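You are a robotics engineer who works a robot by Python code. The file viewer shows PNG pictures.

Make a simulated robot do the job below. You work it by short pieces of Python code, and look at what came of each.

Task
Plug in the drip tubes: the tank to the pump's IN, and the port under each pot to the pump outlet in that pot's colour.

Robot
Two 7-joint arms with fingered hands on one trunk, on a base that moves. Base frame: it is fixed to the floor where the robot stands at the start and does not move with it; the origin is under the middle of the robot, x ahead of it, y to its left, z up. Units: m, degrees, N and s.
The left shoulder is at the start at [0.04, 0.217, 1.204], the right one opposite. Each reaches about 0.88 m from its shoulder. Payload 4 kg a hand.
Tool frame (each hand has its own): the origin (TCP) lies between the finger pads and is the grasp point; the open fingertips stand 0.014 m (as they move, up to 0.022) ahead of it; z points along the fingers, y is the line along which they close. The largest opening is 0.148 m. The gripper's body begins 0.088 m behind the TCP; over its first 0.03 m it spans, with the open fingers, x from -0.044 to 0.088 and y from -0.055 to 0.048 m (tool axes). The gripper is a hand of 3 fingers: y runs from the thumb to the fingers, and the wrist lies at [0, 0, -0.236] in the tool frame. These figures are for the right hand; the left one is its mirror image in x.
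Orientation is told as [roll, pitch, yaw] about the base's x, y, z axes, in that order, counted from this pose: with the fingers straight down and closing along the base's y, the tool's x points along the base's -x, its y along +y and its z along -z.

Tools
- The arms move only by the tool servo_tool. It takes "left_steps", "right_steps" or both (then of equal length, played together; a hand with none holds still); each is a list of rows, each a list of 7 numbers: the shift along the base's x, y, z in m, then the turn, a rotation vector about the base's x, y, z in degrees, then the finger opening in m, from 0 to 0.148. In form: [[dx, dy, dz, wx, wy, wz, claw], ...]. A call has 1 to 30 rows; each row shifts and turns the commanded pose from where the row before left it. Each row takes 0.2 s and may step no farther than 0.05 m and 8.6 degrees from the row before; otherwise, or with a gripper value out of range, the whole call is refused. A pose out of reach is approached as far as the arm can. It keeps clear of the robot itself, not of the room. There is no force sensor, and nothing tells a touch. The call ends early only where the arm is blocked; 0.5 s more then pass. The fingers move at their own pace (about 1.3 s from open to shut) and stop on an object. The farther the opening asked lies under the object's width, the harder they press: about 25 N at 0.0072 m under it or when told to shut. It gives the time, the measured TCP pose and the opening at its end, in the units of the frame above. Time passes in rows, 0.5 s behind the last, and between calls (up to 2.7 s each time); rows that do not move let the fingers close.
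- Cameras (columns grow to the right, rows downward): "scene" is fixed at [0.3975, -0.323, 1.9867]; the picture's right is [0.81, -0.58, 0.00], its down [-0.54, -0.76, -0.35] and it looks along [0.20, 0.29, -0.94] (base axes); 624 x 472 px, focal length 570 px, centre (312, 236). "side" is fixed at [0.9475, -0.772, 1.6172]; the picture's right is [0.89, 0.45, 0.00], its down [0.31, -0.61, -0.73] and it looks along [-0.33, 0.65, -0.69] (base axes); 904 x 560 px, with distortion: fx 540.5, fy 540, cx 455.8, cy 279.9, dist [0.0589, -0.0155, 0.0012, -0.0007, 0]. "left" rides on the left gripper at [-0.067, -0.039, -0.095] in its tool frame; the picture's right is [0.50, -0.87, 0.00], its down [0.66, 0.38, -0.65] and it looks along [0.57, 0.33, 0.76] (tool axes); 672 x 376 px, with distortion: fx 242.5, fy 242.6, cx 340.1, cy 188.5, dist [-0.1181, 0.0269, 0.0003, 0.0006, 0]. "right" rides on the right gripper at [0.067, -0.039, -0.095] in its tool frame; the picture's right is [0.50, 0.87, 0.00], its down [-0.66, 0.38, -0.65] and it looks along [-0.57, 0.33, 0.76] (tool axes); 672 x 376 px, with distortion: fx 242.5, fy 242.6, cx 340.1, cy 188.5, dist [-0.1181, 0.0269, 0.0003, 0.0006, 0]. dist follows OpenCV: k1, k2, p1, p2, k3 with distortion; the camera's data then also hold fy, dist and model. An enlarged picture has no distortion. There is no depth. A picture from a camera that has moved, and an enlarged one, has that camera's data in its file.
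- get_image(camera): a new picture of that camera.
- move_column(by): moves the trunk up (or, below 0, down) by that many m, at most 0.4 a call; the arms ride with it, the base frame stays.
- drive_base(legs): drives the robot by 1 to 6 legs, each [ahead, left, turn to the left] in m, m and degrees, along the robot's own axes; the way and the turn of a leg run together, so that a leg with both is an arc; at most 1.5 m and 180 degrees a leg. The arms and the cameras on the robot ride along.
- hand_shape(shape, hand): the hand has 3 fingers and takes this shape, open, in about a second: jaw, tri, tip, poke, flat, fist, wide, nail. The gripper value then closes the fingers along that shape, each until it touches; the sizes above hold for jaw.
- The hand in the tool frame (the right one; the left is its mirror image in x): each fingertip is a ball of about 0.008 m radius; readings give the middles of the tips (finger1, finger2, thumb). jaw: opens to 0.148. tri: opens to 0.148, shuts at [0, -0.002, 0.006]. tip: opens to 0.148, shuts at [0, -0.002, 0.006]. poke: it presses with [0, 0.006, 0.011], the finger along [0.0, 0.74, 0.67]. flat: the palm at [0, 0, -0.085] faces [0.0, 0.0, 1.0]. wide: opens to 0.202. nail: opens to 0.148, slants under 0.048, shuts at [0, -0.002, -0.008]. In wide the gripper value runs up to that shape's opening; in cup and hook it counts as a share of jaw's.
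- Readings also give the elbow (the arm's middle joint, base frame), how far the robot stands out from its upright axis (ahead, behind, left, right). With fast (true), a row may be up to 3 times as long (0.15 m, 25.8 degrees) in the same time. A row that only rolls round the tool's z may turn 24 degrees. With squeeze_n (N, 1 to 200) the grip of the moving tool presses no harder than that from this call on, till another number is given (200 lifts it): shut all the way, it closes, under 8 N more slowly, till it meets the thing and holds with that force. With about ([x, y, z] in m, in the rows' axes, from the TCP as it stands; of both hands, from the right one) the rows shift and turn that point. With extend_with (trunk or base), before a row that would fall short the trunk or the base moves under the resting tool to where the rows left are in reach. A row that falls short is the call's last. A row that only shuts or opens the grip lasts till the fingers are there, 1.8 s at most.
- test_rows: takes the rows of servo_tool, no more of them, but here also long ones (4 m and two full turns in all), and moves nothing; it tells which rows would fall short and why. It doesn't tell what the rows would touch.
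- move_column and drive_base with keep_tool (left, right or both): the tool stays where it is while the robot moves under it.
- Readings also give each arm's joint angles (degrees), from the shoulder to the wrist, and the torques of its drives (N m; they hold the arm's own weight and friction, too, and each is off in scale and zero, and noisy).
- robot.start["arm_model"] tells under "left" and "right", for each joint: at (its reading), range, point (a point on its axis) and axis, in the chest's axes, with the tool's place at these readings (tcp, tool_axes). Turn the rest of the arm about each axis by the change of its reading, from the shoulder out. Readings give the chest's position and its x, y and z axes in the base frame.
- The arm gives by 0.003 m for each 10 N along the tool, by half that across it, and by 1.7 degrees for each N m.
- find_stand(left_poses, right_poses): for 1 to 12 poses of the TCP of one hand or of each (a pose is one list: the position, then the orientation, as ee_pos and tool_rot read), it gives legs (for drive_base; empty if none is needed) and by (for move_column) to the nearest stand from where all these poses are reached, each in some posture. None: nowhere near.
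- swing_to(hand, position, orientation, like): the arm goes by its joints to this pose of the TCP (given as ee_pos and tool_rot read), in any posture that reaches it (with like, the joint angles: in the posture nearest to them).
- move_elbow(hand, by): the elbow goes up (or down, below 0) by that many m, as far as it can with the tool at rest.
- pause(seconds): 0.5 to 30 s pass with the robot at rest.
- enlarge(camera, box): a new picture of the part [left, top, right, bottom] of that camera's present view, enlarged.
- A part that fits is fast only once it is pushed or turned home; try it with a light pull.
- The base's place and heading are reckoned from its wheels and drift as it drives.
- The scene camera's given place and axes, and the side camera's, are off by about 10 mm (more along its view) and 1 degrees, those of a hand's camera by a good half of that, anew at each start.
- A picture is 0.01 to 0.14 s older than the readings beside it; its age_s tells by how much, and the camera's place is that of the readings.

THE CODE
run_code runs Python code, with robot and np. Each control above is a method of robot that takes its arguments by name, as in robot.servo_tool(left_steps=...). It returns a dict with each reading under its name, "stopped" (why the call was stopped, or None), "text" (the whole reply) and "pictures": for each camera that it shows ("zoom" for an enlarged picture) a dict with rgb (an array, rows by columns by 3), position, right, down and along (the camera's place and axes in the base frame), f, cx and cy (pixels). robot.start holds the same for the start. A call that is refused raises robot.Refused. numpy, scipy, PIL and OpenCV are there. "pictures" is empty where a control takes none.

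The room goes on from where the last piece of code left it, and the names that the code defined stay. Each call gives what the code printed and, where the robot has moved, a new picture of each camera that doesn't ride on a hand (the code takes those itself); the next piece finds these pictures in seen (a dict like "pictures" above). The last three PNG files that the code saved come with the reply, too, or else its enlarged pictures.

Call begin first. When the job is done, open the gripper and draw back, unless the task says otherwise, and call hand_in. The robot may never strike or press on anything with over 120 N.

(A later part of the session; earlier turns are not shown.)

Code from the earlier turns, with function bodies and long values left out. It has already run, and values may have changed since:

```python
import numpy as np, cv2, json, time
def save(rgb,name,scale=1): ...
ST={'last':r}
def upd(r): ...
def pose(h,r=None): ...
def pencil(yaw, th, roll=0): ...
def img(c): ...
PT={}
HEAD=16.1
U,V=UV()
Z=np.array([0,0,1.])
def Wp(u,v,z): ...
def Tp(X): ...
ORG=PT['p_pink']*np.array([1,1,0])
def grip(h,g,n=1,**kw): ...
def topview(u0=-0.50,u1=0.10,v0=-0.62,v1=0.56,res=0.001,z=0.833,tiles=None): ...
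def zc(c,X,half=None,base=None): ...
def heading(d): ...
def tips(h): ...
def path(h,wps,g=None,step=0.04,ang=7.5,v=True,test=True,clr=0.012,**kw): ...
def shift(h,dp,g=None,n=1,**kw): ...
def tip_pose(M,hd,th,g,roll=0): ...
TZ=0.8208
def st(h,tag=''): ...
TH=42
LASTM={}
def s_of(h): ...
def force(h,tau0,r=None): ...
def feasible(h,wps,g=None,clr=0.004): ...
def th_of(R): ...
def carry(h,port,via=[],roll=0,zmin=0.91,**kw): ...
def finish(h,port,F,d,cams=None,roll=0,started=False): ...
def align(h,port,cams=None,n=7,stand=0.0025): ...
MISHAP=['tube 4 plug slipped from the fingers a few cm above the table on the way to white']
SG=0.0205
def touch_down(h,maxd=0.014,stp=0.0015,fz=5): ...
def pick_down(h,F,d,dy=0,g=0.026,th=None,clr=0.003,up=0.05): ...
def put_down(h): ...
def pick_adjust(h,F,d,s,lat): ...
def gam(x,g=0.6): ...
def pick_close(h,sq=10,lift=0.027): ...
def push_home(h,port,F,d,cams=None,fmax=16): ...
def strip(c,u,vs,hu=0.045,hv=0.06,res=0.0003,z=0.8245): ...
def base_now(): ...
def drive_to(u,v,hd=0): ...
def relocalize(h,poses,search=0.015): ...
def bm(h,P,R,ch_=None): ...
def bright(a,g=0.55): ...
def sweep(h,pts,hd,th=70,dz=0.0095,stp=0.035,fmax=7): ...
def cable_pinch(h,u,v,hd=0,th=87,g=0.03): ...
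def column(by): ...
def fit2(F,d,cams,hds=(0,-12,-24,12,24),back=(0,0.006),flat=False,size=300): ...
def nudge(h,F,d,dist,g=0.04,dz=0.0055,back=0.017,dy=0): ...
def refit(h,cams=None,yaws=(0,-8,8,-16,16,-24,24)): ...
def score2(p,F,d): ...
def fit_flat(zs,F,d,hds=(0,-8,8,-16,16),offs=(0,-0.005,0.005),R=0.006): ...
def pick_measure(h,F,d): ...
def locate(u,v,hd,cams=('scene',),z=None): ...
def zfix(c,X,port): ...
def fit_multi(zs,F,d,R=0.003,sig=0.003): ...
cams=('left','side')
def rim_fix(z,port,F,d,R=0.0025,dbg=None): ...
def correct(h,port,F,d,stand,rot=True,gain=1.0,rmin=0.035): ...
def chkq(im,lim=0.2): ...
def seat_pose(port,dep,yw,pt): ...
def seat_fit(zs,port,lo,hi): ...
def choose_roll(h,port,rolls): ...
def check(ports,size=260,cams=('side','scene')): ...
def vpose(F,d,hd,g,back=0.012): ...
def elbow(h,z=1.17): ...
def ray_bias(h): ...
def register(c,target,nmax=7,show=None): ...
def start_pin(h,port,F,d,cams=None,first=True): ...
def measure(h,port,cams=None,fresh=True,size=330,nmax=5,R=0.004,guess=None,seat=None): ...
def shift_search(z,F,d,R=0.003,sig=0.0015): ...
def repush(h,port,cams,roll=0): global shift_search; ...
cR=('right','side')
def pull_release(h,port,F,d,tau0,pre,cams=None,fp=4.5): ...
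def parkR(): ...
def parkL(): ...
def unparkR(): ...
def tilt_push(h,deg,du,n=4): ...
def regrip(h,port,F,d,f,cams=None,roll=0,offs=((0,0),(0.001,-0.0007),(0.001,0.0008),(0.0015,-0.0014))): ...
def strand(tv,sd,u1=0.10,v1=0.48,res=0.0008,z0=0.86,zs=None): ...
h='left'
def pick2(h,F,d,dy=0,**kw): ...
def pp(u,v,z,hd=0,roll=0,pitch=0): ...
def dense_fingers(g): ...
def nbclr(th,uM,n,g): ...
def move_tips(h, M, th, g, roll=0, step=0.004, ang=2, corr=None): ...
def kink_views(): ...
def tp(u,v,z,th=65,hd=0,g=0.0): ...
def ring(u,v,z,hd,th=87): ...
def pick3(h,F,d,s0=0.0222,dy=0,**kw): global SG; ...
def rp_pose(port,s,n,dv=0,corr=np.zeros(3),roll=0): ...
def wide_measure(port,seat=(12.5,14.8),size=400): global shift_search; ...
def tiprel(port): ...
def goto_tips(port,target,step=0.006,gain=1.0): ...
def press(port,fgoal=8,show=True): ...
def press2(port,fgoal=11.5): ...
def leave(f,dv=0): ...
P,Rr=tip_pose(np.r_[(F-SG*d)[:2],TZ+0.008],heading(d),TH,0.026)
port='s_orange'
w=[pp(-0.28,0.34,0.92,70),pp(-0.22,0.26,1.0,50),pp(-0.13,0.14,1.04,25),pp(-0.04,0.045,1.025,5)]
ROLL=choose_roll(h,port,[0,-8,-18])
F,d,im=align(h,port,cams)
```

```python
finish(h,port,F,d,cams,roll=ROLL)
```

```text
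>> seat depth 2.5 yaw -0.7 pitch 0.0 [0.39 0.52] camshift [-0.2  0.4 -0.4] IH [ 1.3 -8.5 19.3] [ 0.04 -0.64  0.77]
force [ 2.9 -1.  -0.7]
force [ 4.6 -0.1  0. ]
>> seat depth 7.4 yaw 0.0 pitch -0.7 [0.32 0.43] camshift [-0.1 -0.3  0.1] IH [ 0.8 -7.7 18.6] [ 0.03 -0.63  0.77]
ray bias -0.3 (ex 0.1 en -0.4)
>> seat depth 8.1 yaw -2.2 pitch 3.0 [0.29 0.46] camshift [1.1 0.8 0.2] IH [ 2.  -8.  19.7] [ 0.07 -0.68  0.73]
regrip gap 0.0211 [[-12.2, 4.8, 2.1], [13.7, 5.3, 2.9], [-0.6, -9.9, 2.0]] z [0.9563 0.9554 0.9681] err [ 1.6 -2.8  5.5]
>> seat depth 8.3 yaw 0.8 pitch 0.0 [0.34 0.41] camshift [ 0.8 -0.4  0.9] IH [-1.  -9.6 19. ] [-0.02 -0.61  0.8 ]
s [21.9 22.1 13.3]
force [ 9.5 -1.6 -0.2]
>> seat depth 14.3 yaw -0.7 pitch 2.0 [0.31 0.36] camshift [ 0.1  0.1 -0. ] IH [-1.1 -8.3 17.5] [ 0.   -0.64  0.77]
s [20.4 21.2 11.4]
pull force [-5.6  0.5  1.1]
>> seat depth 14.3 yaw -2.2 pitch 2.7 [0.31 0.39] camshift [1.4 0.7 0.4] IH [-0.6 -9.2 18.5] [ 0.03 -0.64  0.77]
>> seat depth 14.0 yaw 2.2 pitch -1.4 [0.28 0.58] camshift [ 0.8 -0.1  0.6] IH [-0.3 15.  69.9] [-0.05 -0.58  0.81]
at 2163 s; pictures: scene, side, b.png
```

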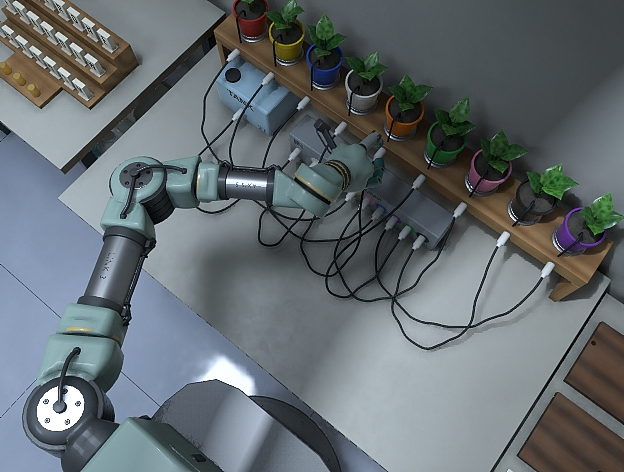

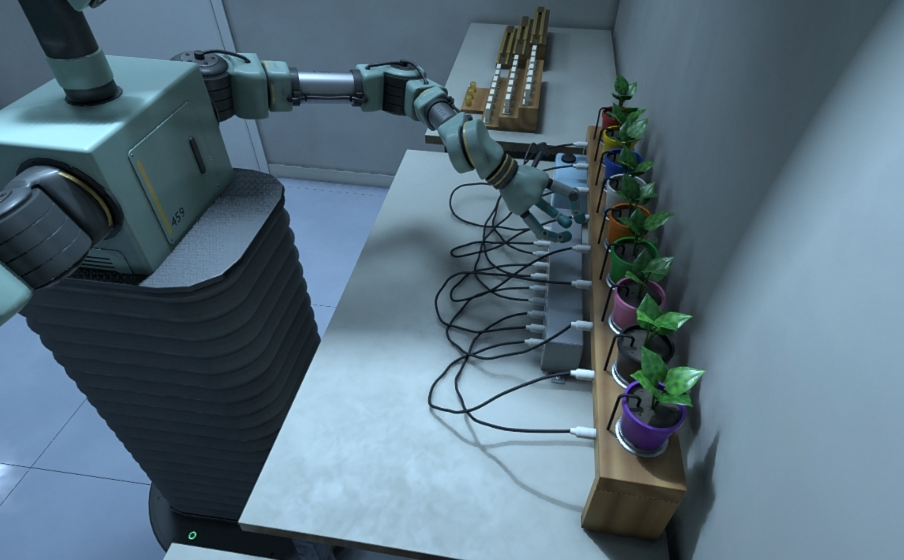

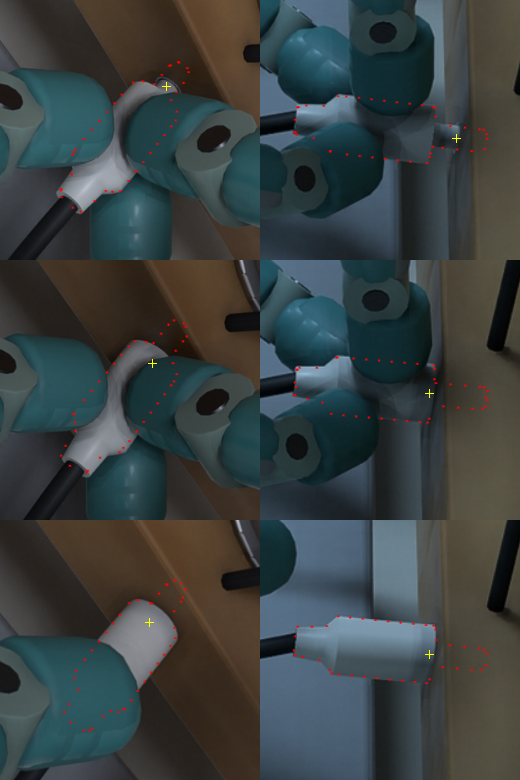

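```python
parkL()
PP=['tank','p_IN','p_white','p_red','p_orange','p_yellow','p_pink','p_blue','p_purple','p_green','p_black']; SS=['s_red','s_yellow','s_blue','s_white','s_orange','s_green','s_pink','s_black','s_purple']
a=check(PP,size=180); b=check(SS,size=220); save(np.vstack([a,b]),'c.png')
save(topview(-0.30,0.22,-0.52,0.58,res=0.0007,z=0.87,tiles=[[150,0,450,227],[150,130,450,357],[324,100,624,327],[324,200,624,427],[170,20,370,171],[170,130,370,281],[290,160,490,311]]),'a.png')
save(zc('side',Wp(-0.06,0.02,0.89),150)['rgb'],'b.png',1.5)
```

```text
left at [-0.2189  0.4459  1.1032] err [ 2.2 -3.7  3.2] [-0.  -0.2  0.1] q [  80   98  -70  103  100  -61 -151]
tank [14.2  0.   0. ] fit [14.11  0.53 -0.5 ] [0.59 0.53]
p_IN [14.5  0.8  0. ] fit [14.31  0.05 -0.18] [0.52 0.43]
p_white [14.6 -0.8  2. ] fit [14.29  0.16 -0.38] [0.45 0.48]
p_red [14.4  0.7  0. ] fit [14.4  -0.1   0.05] [0.58 0.42]
p_orange [14.8 -0.7  2. ] fit [14.44 -0.08 -0.13] [0.49 0.45]
p_yellow [14.5  0.7  0. ] fit [14.38 -0.04  0.03] [0.59 0.39]
p_pink [14.6  0.   2. ] fit [14.28 -0.03  0.17] [0.6  0.38]
p_blue [14.5  0.7  0. ] fit [14.39  0.08  0.01] [0.69 0.43]
p_purple [14.5  0.8  0. ] fit [14.36  0.14 -0.34] [0.51 0.43]
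p_green [14.4  0.7  0. ] fit [14.26  0.16 -0.07] [0.43 0.4 ]
p_black [14.5  0.7  0. ] fit [14.35  0.12 -0.03] [0.57 0.41]
s_red [13.8 -0.7  0. ] fit [14.05  0.2   0.14] [0.49 0.39]
s_yellow [13.8  1.5  0. ] fit [14.01  0.42 -0.03] [0.62 0.42]
s_blue [14.  0.  0.] fit [14.01 -0.23  0.63] [0.51 0.4 ]
s_white [13.8  1.5  0. ] fit [13.94  0.23  0.34] [0.6 0.4]
s_orange [14.   1.5  0. ] fit [14.26  0.26  0.17] [0.53 0.45]
s_green [14.  0.  0.] fit [14.17 -0.36  0.6 ] [0.48 0.4 ]
s_pink [13.8  0.   0. ] fit [14.05  0.18  0.27] [0.46 0.44]
s_black [13.8  0.7  0.5] fit [14.06 -0.03  0.42] [0.61 0.67]
s_purple [13.6  0.   0.7] fit [13.7   0.08  0.33] [0.51 0.57]
at 2168 s; pictures: scene, side, c.png, a.png, b.png
```

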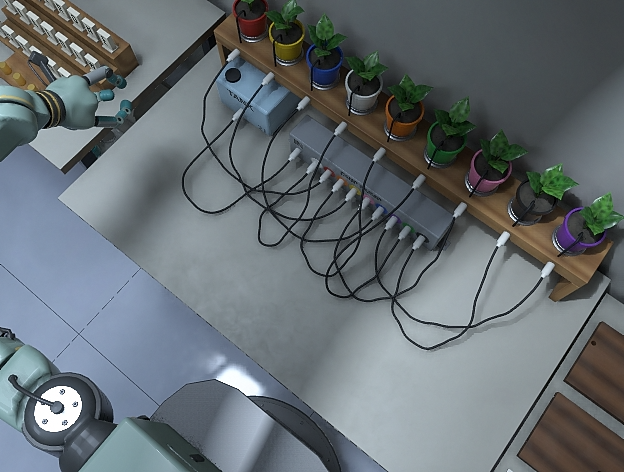

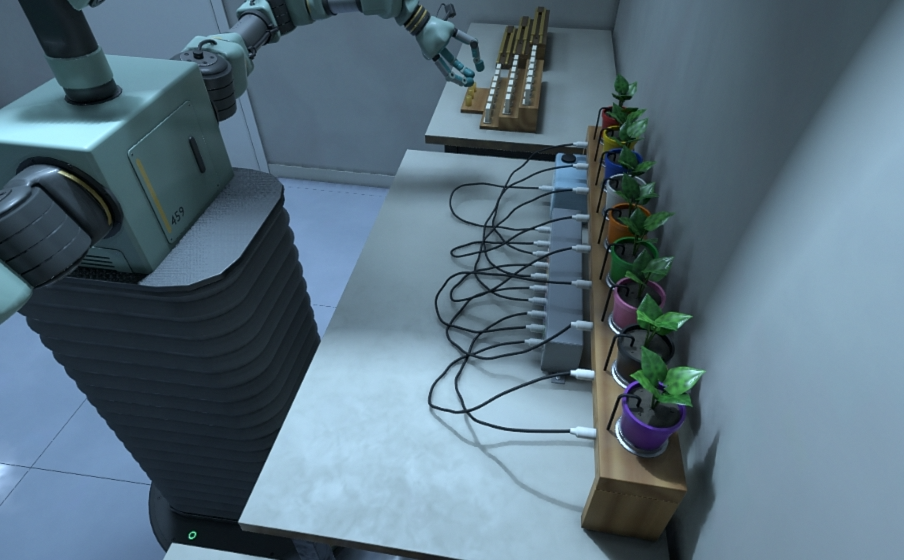

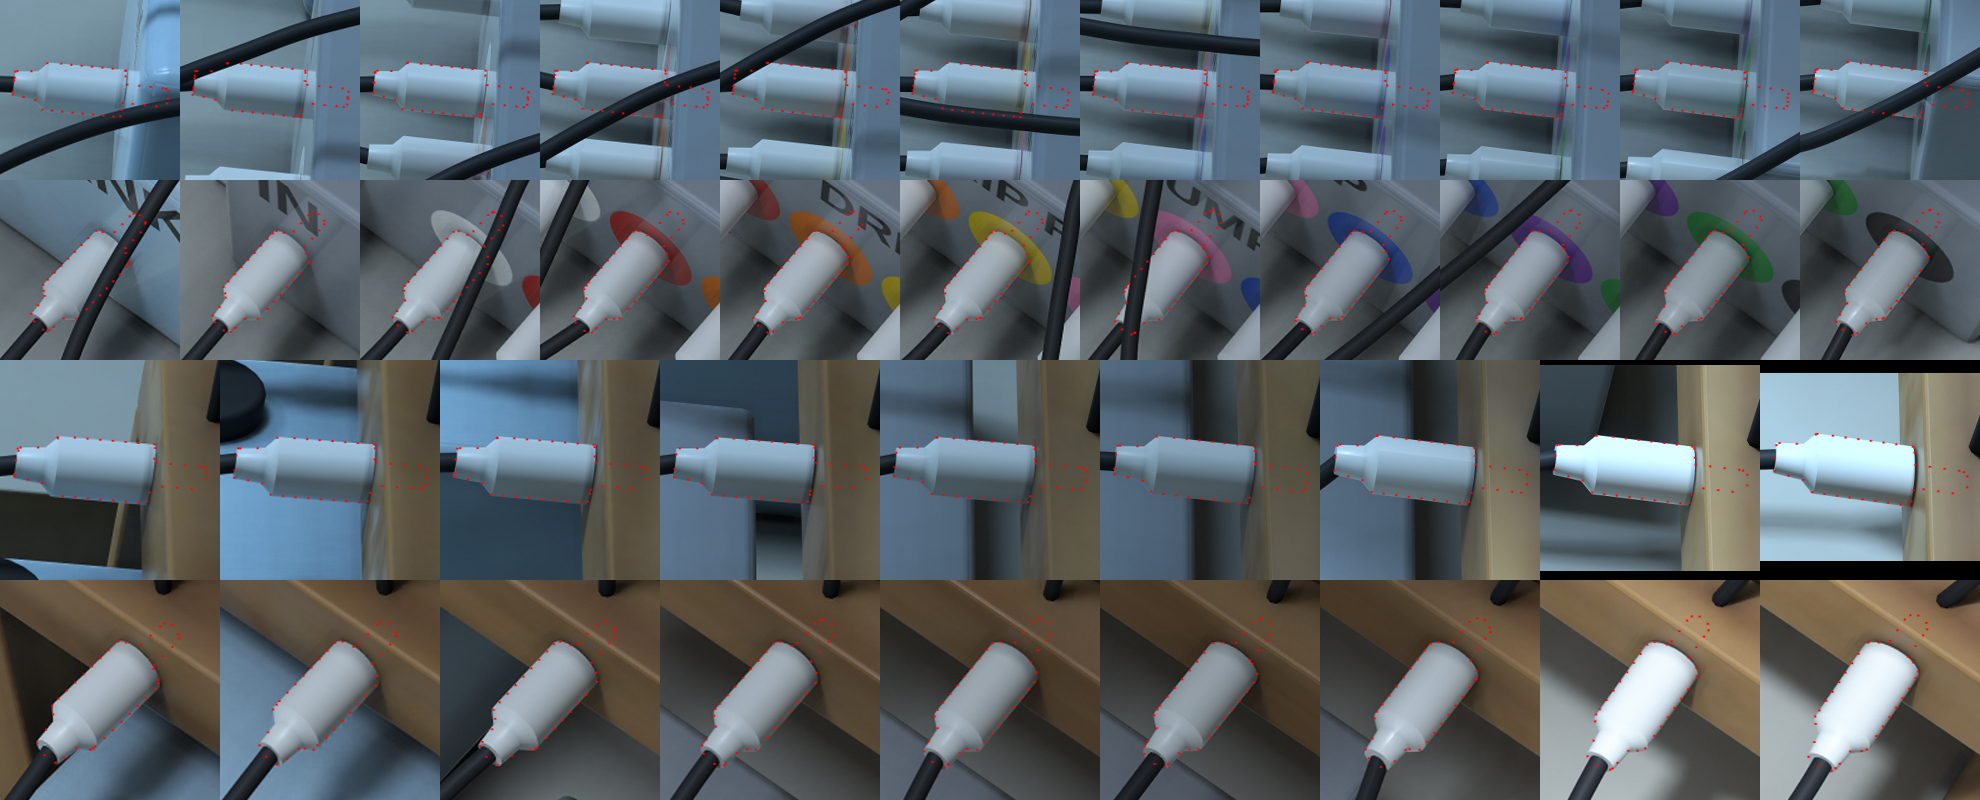

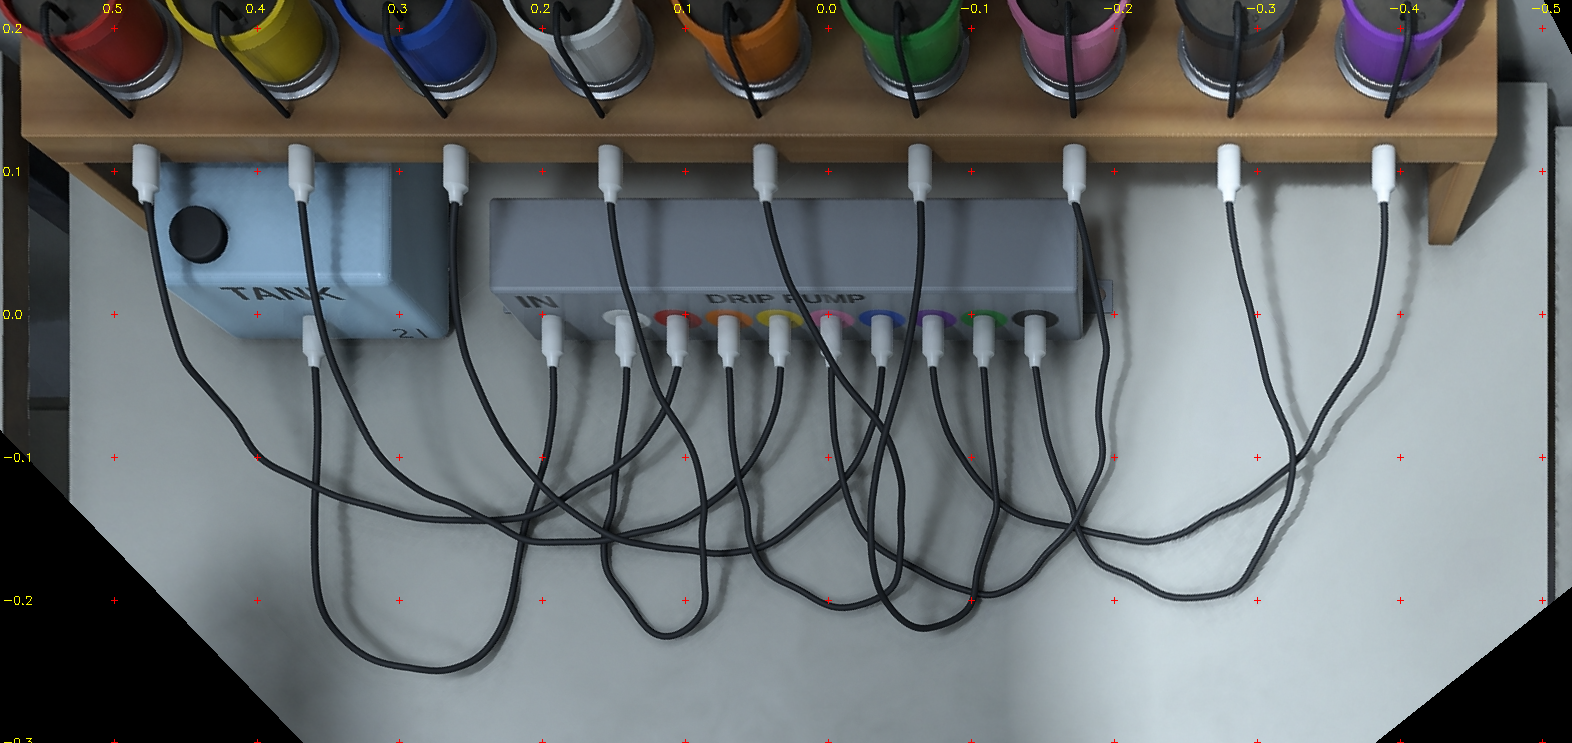

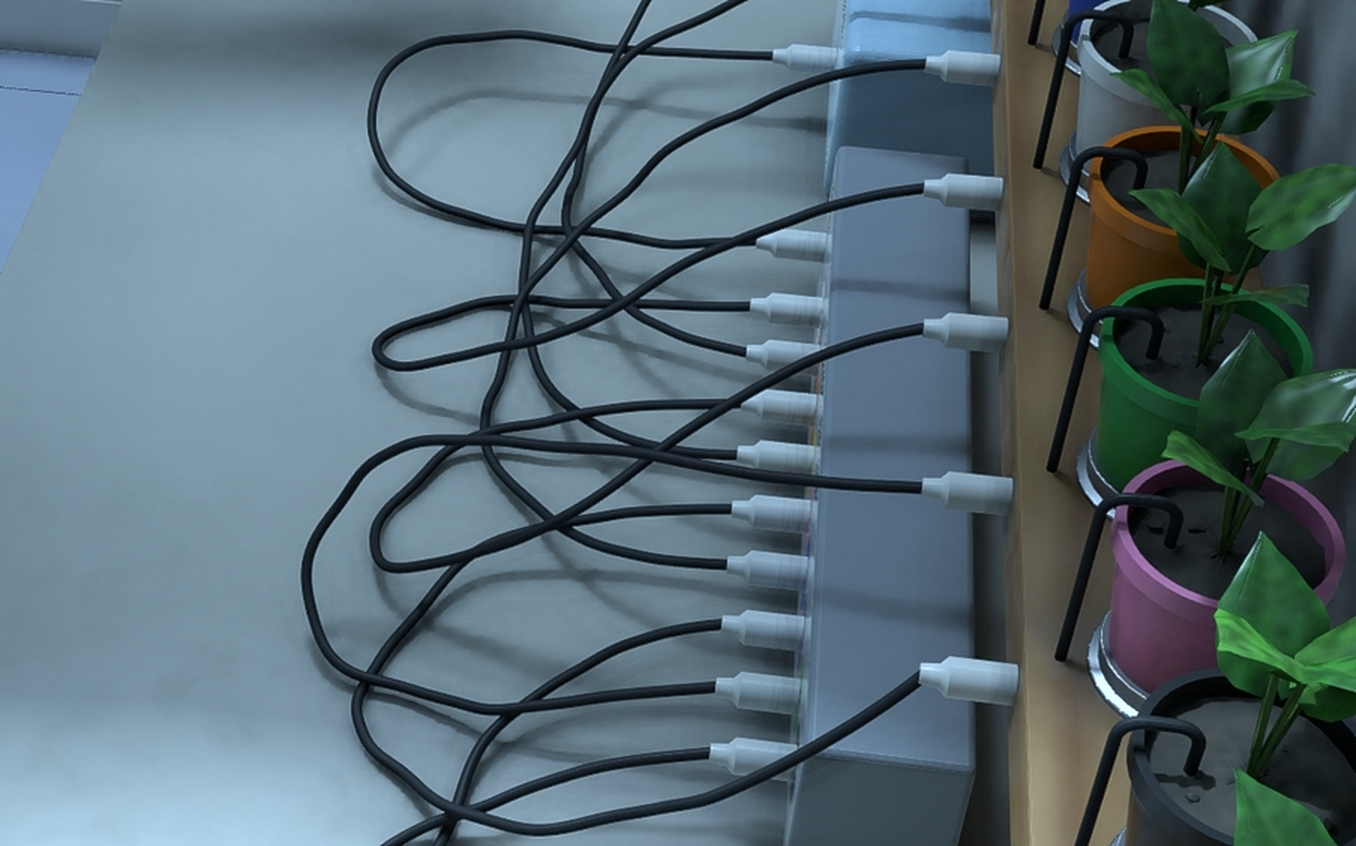

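```python
h='right'; cams=cR; port='s_purple'; GP=0.014
for roll in (0,10):
    print(bm(h,*rp_pose(port,0.03,0,0,roll=roll)))
w=[(Wp(-0.22,-0.68,1.10),pencil(HEAD-30,38)),(Wp(-0.12,-0.40,1.07),pencil(HEAD+3,42)),rp_pose(port,0.06,0.06,0),rp_pose(port,0.042,0.018,0)]
ok,m=feasible(h,w+[rp_pose(port,0.03,0,0)],GP,0.002); print(ok,m)
if ok:
    path(h,w[:3],g=GP,clr=0.005); path(h,w[3:],g=GP,step=0.012,clr=0.004); st(h)
    F,d,im=wide_measure(port); save(im,'a.png'); print(tiprel(port).round(1))
    save(img(h)['rgb'],'b.png')
```

```text
(58, [75, 36, -81, 86, 57, -70, -101])
(59, [75, 39, -80, 85, 59, -60, -101])
True every row is in reach
right at [ 0.0095 -0.3773  1.023 ] err [ 0.  -1.5 -3.5] [-0.1  0.2 -0.1] q [ 91  42 -96  98  65 -73 -90]
right at [ 0.0262 -0.3766  0.9824] err [-1.4 -1.2 -2.1] [-0.1  0.2 -0.1] q [ 87  40 -96  92  60 -67 -91]
 gap 0.0154 [[12.9, 7.2, 6.4], [-13.2, 8.2, 6.5], [-0.1, -15.5, 5.7]] z [0.9728 0.9719 0.9903] err [-1.4 -1.2 -2.1]
>> seat depth 13.7 yaw -0.7 pitch 0.7 [0.53 0.65] camshift [-1.9 -0.  -1.3] IH [-2.  -9.3 48.8] [ 0.01 -0.67  0.75]
[[-43.1 -14.7  15.3]
 [-43.6  11.4  14.5]
 [-28.6  -1.8  32.9]]
at 2174 s; pictures: scene, side, a.png, b.png
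```

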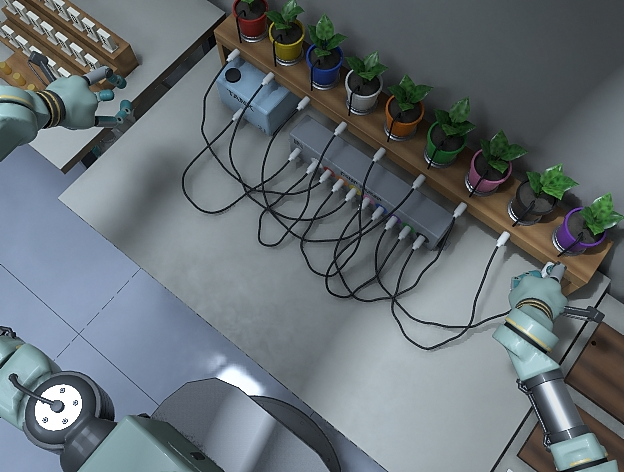

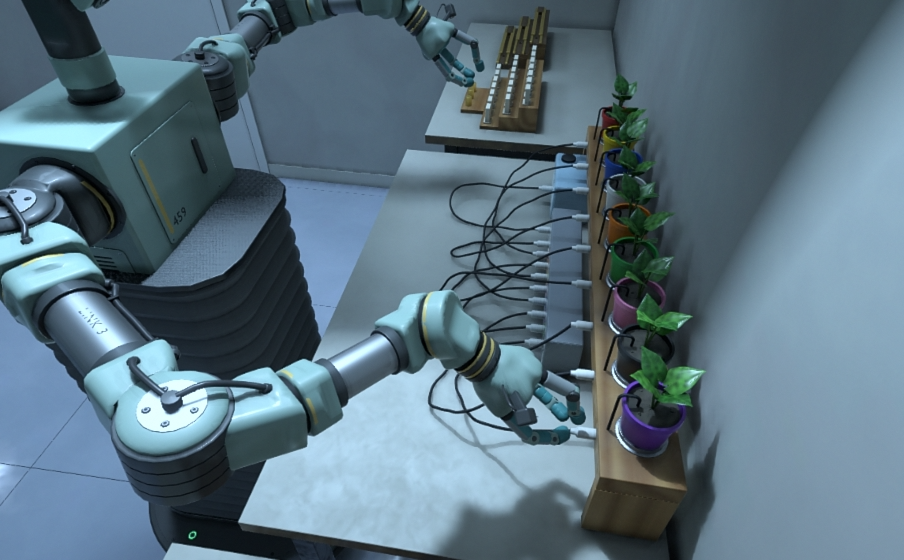

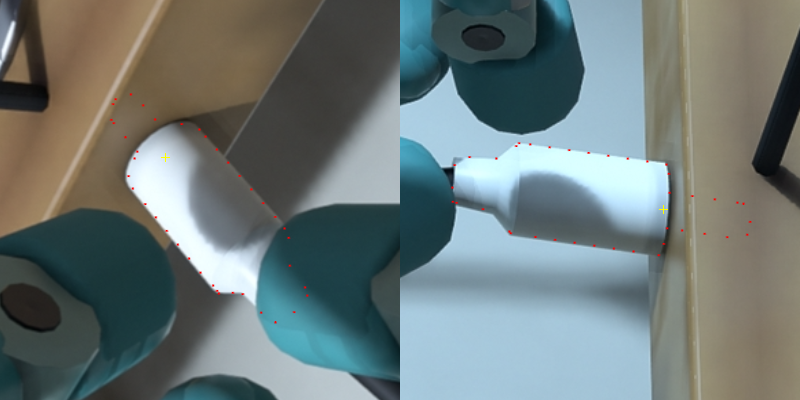

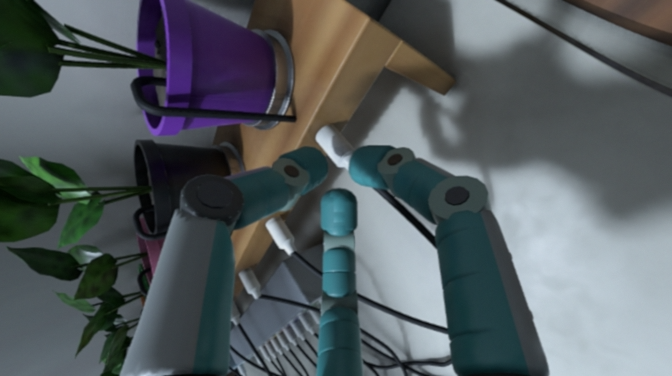

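```python
def press3(port,fgoal=12.5):
    u0=Tp(PT[port])[0]
    F,d,im=wide_measure(port); goto_tips(port,(-37,0,9))
    F,d,im=wide_measure(port); goto_tips(port,(-34,0,-0.5),step=0.004)
    F,d,im=wide_measure(port); r=tiprel(port); print(r.round(1).tolist())
    if np.abs(r[:2].mean(0)-(-34,0,-0.5))[1:].max()>0.9:
        goto_tips(port,(-34,0,-0.5),gain=0.9); F,d,im=wide_measure(port); print(tiprel(port).round(1).tolist())
    ims=[im]; tau0=ST['last'][h+'_joint torques']; cu=Tp(ORG+LASTM['p']-pose(h)[0])[0]
    shift(h,0.001*U-0.0005*Z,g=0.009,squeeze_n=10); upd(robot.pause(seconds=0.5)); st(h)
    for stp in (0.004,0.003,0.002,0.0015,0.0015,0.0015):
        shift(h,stp*U,n=2); f=force(h,tau0); t=np.array(ST['last'][h+'_fingertips']); uu_=Tp(tips(h)[:2].mean(0))[0]-u0+cu; print('f',f,'sep %.1f'%(abs(t[1,0]-t[0,0])*1000),'u %.1f'%(uu_*1000))
        if f[0]>fgoal or uu_>-0.0245: break
    F,d,im=wide_measure(port); print(tiprel(port).round(1).tolist()); ims.append(im); st(h)
    save(np.vstack(ims),'a.png'); return tau0,f
tau0,f=press3(port)
```

```text
>> seat depth 13.7 yaw -0.7 pitch 0.7 [0.52 0.64] camshift [-1.9 -0.  -1.3] IH [-2.  -9.3 48.8] [ 0.01 -0.67  0.75]
>> seat depth 13.7 yaw -0.7 pitch 1.5 [0.5  0.54] camshift [-1.9 -0.2 -1.4] IH [  0.9 -10.4  39.5] [ 0.01 -0.67  0.74]
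>> seat depth 14.0 yaw 0.0 pitch 0.0 [0.4  0.49] camshift [-0.4 -0.5 -0.6] IH [ -0.7 -14.   31.6] [-0.   -0.66  0.75]
[[-32.8, -13.5, 0.6], [-33.4, 12.6, -0.2], [-18.4, -0.5, 18.1]]
 gap 0.0101 [[7.9, 3.5, 4.1], [-8.2, 3.2, 3.5], [-0.6, -7.5, 2.6]] z [0.9635 0.9641 0.9727] err [-0.2  0.4 -1. ]
f [ 0.1 -0.7  1.1] sep 22.5 u -27.3
f [ 6.3 -0.3  0.1] sep 21.4 u -26.2
f [ 9.1 -0.9 -0.6] sep 23.3 u -25.2
f [ 9.1 -0.3  0.2] sep 21.8 u -25.0
f [0.4 0.2 0.2] sep 22.5 u -17.5
>> seat depth 14.0 yaw -0.7 pitch 1.5 [0.19 0.29] camshift [-1.1  0.2 -0.5] IH [-0.6 -4.8 22.5] [ 0.01 -0.68  0.74]
[[-18.9, -11.1, 3.1], [-16.7, 11.5, 7.4], [-7.8, -0.6, 15.8]]
 gap 0.0085 [[10.5, 5.2, 6.1], [-12.0, 0.5, 4.9], [0.1, -11.7, 6.0]] z [0.96   0.9643 0.9727] err [-0.4  0.2 -1.9]
at 2182 s; pictures: scene, side, a.png
```

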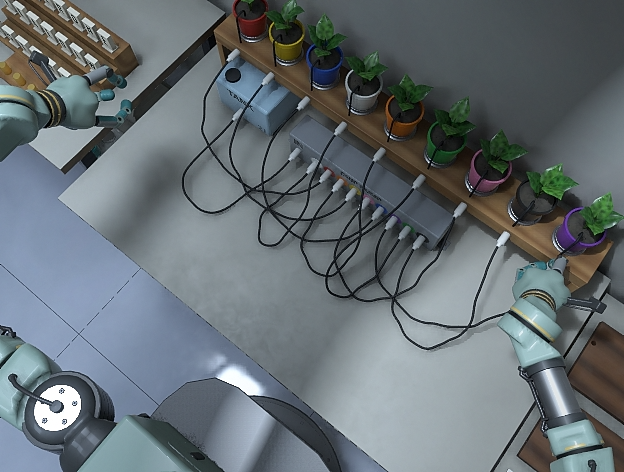

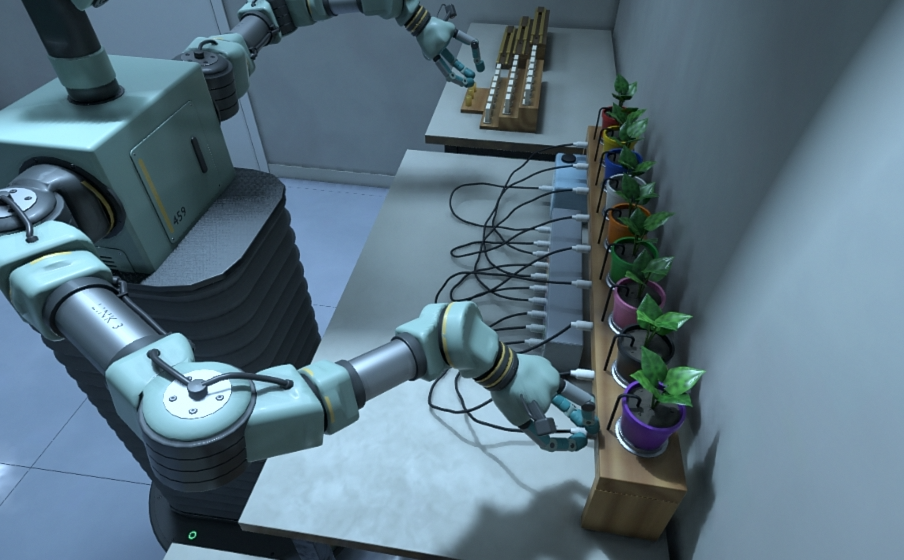

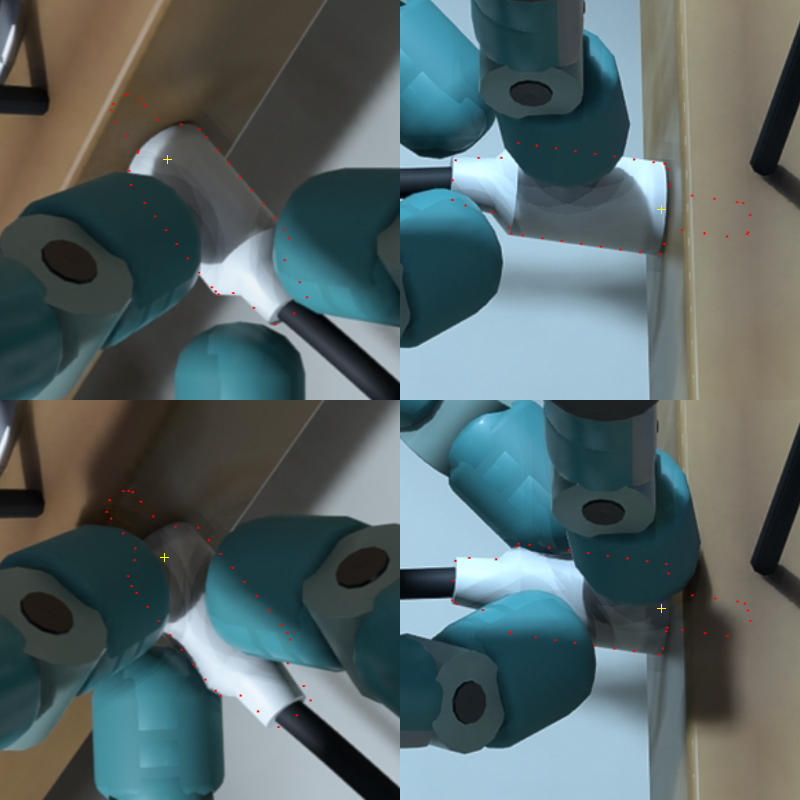

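```python
shift(h,-0.003*U+0.009*Z,n=3); shift(h,-0.018*U+0.004*Z,n=3); grip(h,0.014)
F,d,im=wide_measure(port); print(tiprel(port).round(1).tolist())
# go by the arm's own reading, since both cameras look along nearly the same ray here
M=tips(h)[:2].mean(0); shift(h,PT[port]-0.033*U+0.006*Z+0.001*V-M,n=3)
M=tips(h)[:2].mean(0); shift(h,PT[port]-0.033*U-0.0017*Z+0.001*V-M,n=3); st(h); print(Tp(tips(h))-Tp(PT[port]))
F,d,im=wide_measure(port); print(tiprel(port).round(1).tolist()); save(im,'a.png')
```

```text
>> seat depth 14.0 yaw 0.7 pitch -0.7 [0.56 0.6 ] camshift [-1.7 -0.5 -1.4] IH [-1.3 -9.7 47.4] [-0.01 -0.65  0.76]
[[-43.3, -13.3, 14.1], [-41.9, 11.8, 14.7], [-27.7, -0.8, 31.3]]
 gap 0.0146 [[12.0, 8.3, 5.5], [-13.1, 7.0, 6.2], [-0.6, -14.9, 5.9]] z [0.9563 0.9568 0.9735] err [-0.2 -1.2 -1.4]
[[-0.034  -0.0112 -0.0006]
 [-0.0326  0.0139 -0.    ]
 [-0.0184  0.0014  0.0166]]
>> seat depth 14.0 yaw 0.0 pitch 0.0 [0.39 0.49] camshift [-0.  -1.2 -0.8] IH [  0.  -15.1  30.8] [-0.   -0.66  0.75]
[[-34.4, -12.0, -1.0], [-33.0, 13.1, -0.5], [-18.8, 0.6, 16.2]]
at 2187 s; pictures: scene, side, a.png
```

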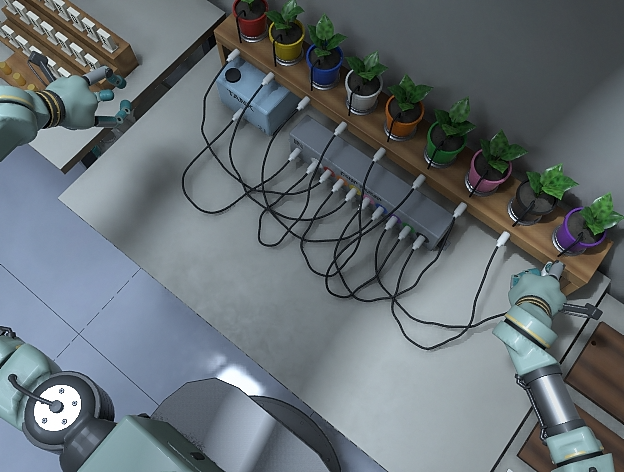

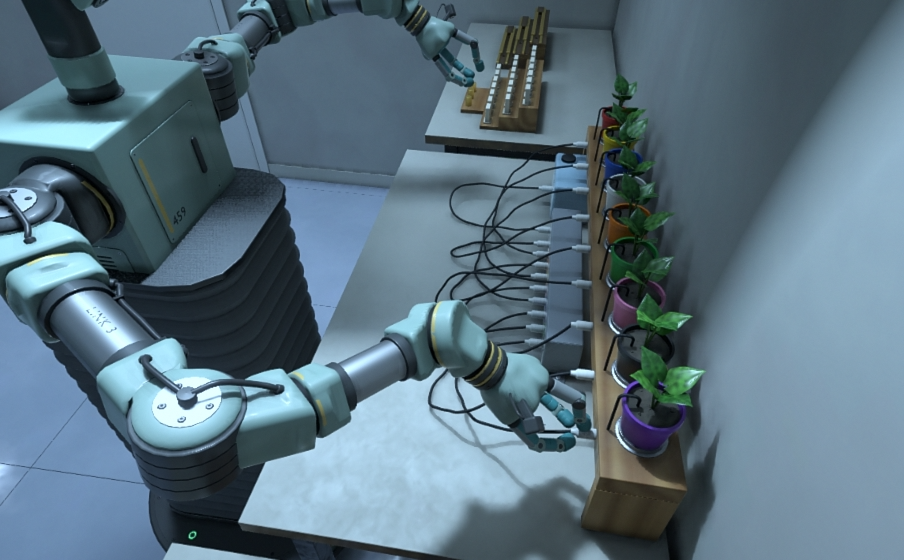

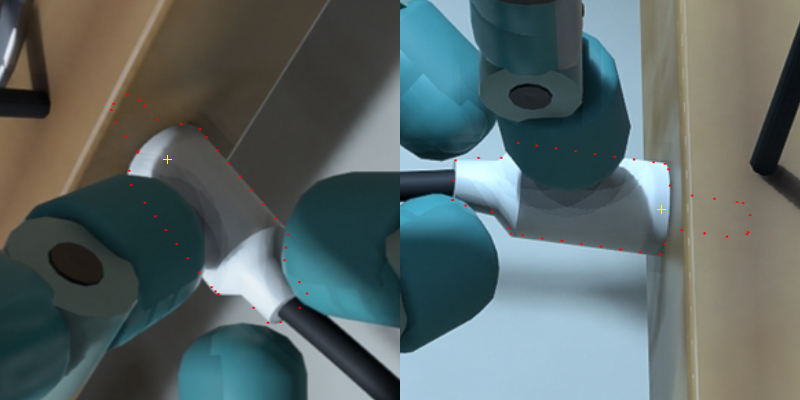

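```python
tau0=ST['last'][h+'_joint torques']; u0=Tp(PT[port])[0]
shift(h,0.001*U-0.002*Z,g=0.009,squeeze_n=10); upd(robot.pause(seconds=0.5)); st(h)
for stp in (0.004,0.003,0.002,0.0015,0.0015):
    shift(h,stp*U,n=2); f=force(h,tau0); r=(Tp(tips(h))-Tp(PT[port]))*1000; print('f',f,r[:2].round(1).tolist())
    if f[0]>12 or r[:2,0].mean()>-24.5 or r[:2,2].mean()>3: break
F,d,im=wide_measure(port); save(im,'a.png'); st(h)
```

```text
gap 0.0088 [[8.2, 3.4, 4.3], [-8.4, 3.5, 3.3], [-0.6, -8.4, 4.4]] z [0.9603 0.9609 0.9691] err [-2.1 -1.1  0.1]
f [ 1.3 -0.5 -1.9] [[-28.5, -9.1, 0.0], [-27.3, 9.8, 1.3]]
f [ 3.1 -1.  -1.3] [[-27.8, -8.6, 1.0], [-27.8, 9.8, 1.7]]
f [ 6.8 -0.3 -2.3] [[-28.8, -7.1, 0.3], [-28.7, 12.0, -0.2]]
f [ 9.1  0.2 -3.8] [[-23.5, -8.6, 0.5], [-25.6, 12.3, -0.1]]
f [-0.  -1.3  0.1] [[-20.9, -12.3, -1.4], [-21.2, 14.3, -0.7]]
>> seat depth 14.0 yaw 0.0 pitch 3.5 [0.2  0.42] camshift [3.5 1.  2.5] IH [ 3.  -3.1 17.7] [ 0.   -0.7   0.71]
 gap 0.0093 [[14.0, 6.8, 7.9], [-12.6, 6.5, 7.2], [0.4, -11.8, 6.3]] z [0.9555 0.9561 0.9705] err [-3.  -1.   0.2]
at 2192 s; pictures: scene, side, a.png
```

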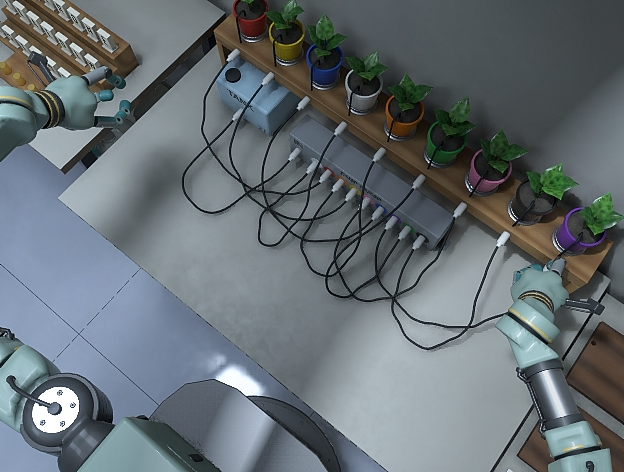

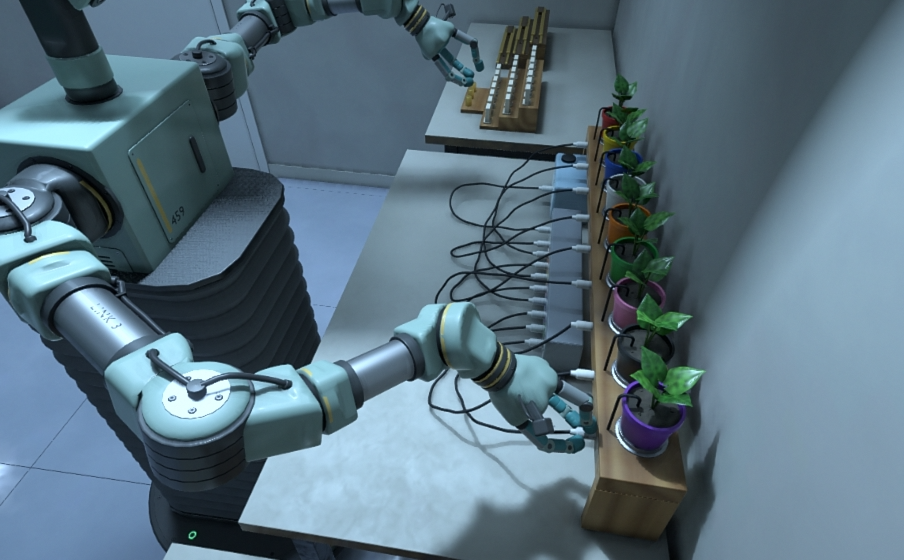

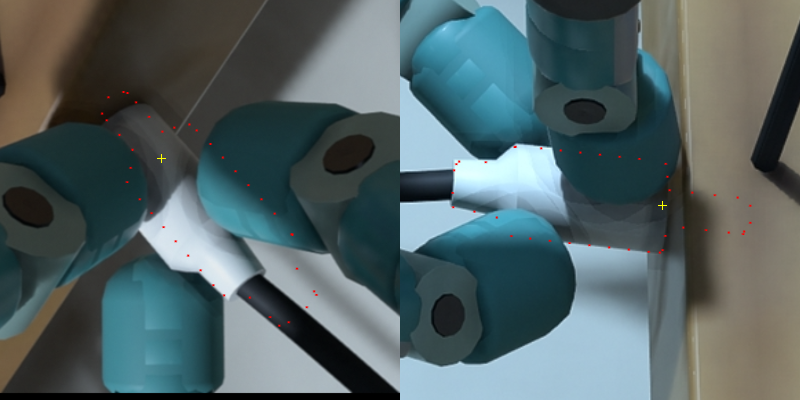

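```python
grip(h,0.019); shift(h,-0.005*U+0.008*Z,n=3); shift(h,-0.012*U+0.016*Z,n=3); shift(h,-0.02*U+0.03*Z,n=2)
parkR()
im=check(['s_purple','s_black'],size=420); save(im,'c.png')
```

```text
right at [-0.3106 -0.8516  1.1136] err [-0.1 -1.7 -6.4] [ 0.1  0.1 -0. ] q [105 105 -90 117  73 -93 -91]
s_purple [14.   0.   2.8] fit [14.01  0.12  0.36] [0.61 0.59]
s_black [13.8  0.7  0.5] fit [14.06 -0.02  0.42] [0.61 0.67]
at 2201 s; pictures: scene, side, c.png
```

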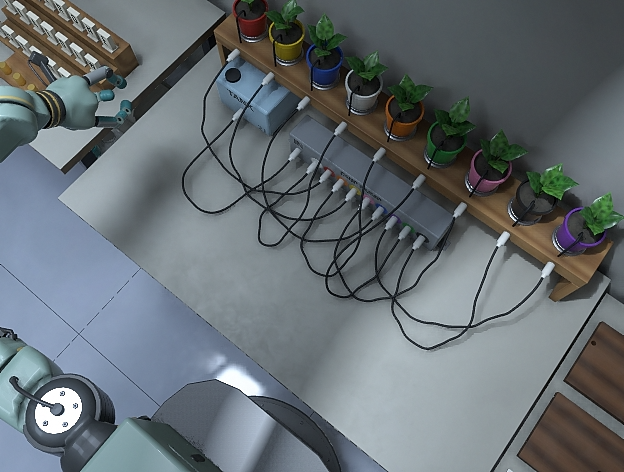

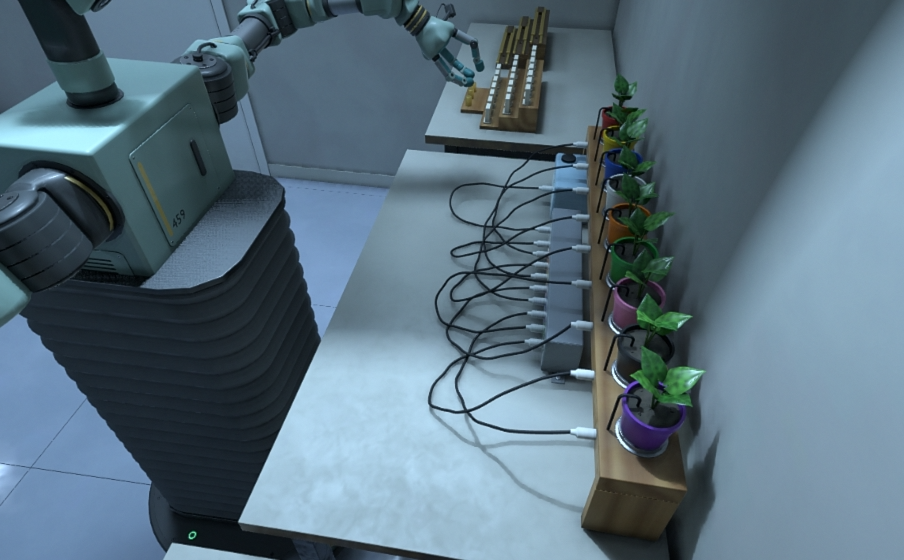

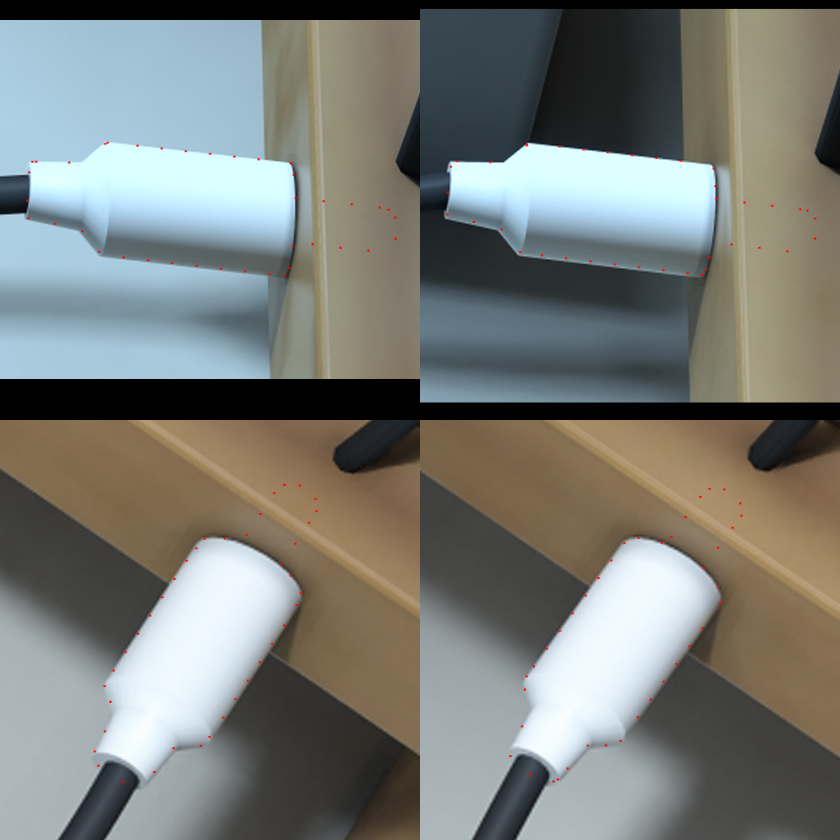

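```python
grip('left',0.12); grip('right',0.12)
upd(robot.pause(seconds=30))
a=check(PP,size=180); b=check(SS,size=220)
now={c:robot.get_image(camera=c)['pictures'][c]['rgb'] for c in ('scene','side')}
s0=robot.start['pictures']
save(np.hstack([s0['scene']['rgb'],now['scene']]),'a.png',1.3); save(np.hstack([s0['side']['rgb'],now['side']]),'b.png')
print(MISHAP, ST['last']['left_finger_gap'], ST['last']['right_finger_gap'])
```

```text
tank [14.2  0.   0. ] fit [14.07  0.44 -0.43] [0.56 0.5 ]
p_IN [14.5  0.8  0. ] fit [14.31  0.05 -0.19] [0.52 0.44]
p_white [14.6 -0.8  2. ] fit [14.29  0.19 -0.42] [0.47 0.48]
p_red [14.4  0.7  0. ] fit [14.4  -0.12  0.06] [0.59 0.43]
p_orange [14.8 -0.7  2. ] fit [14.43 -0.01 -0.21] [0.48 0.43]
p_yellow [14.5  0.7  0. ] fit [14.38 -0.04  0.03] [0.58 0.39]
p_pink [14.6  0.   2. ] fit [14.26 -0.19  0.25] [0.54 0.42]
p_blue [14.5  0.7  0. ] fit [14.4   0.05  0.06] [0.69 0.42]
p_purple [14.5  0.8  0. ] fit [14.38  0.63 -0.8 ] [0.5  0.32]
p_green [14.4  0.7  0. ] fit [14.25  0.21 -0.1 ] [0.42 0.38]
p_black [14.4  0.7  0. ] fit [14.34  0.11 -0.01] [0.56 0.42]
s_red [14.  -0.7  0. ] fit [14.05  0.23  0.09] [0.47 0.39]
s_yellow [13.8  1.5  0. ] fit [14.    0.43 -0.02] [0.64 0.41]
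s_blue [14.  0.  0.] fit [14.01 -0.07  0.37] [0.48 0.39]
s_white [13.8  1.5  0. ] fit [13.94  0.21  0.36] [0.61 0.41]
s_orange [14.   1.5  0. ] fit [14.26  0.27  0.17] [0.55 0.42]
s_green [14.  0.  0.] fit [14.18 -0.37  0.58] [0.46 0.41]
s_pink [13.8  0.   0. ] fit [14.06  0.06  0.39] [0.47 0.46]
s_black [13.8  0.7  0.5] fit [14.06 -0.03  0.43] [0.61 0.66]
s_purple [14.   0.   2.8] fit [14.01  0.13  0.34] [0.57 0.58]
['tube 4 plug slipped from the fingers a few cm above the table on the way to white', 'tube 4 plug squeezed out again 3 cm above the table in front of white', 'IN tube slid out of a cable pinch a few cm above the table while being laid down'] 0.1186 0.1175
at 2234 s; pictures: scene, side, a.png, b.png
```

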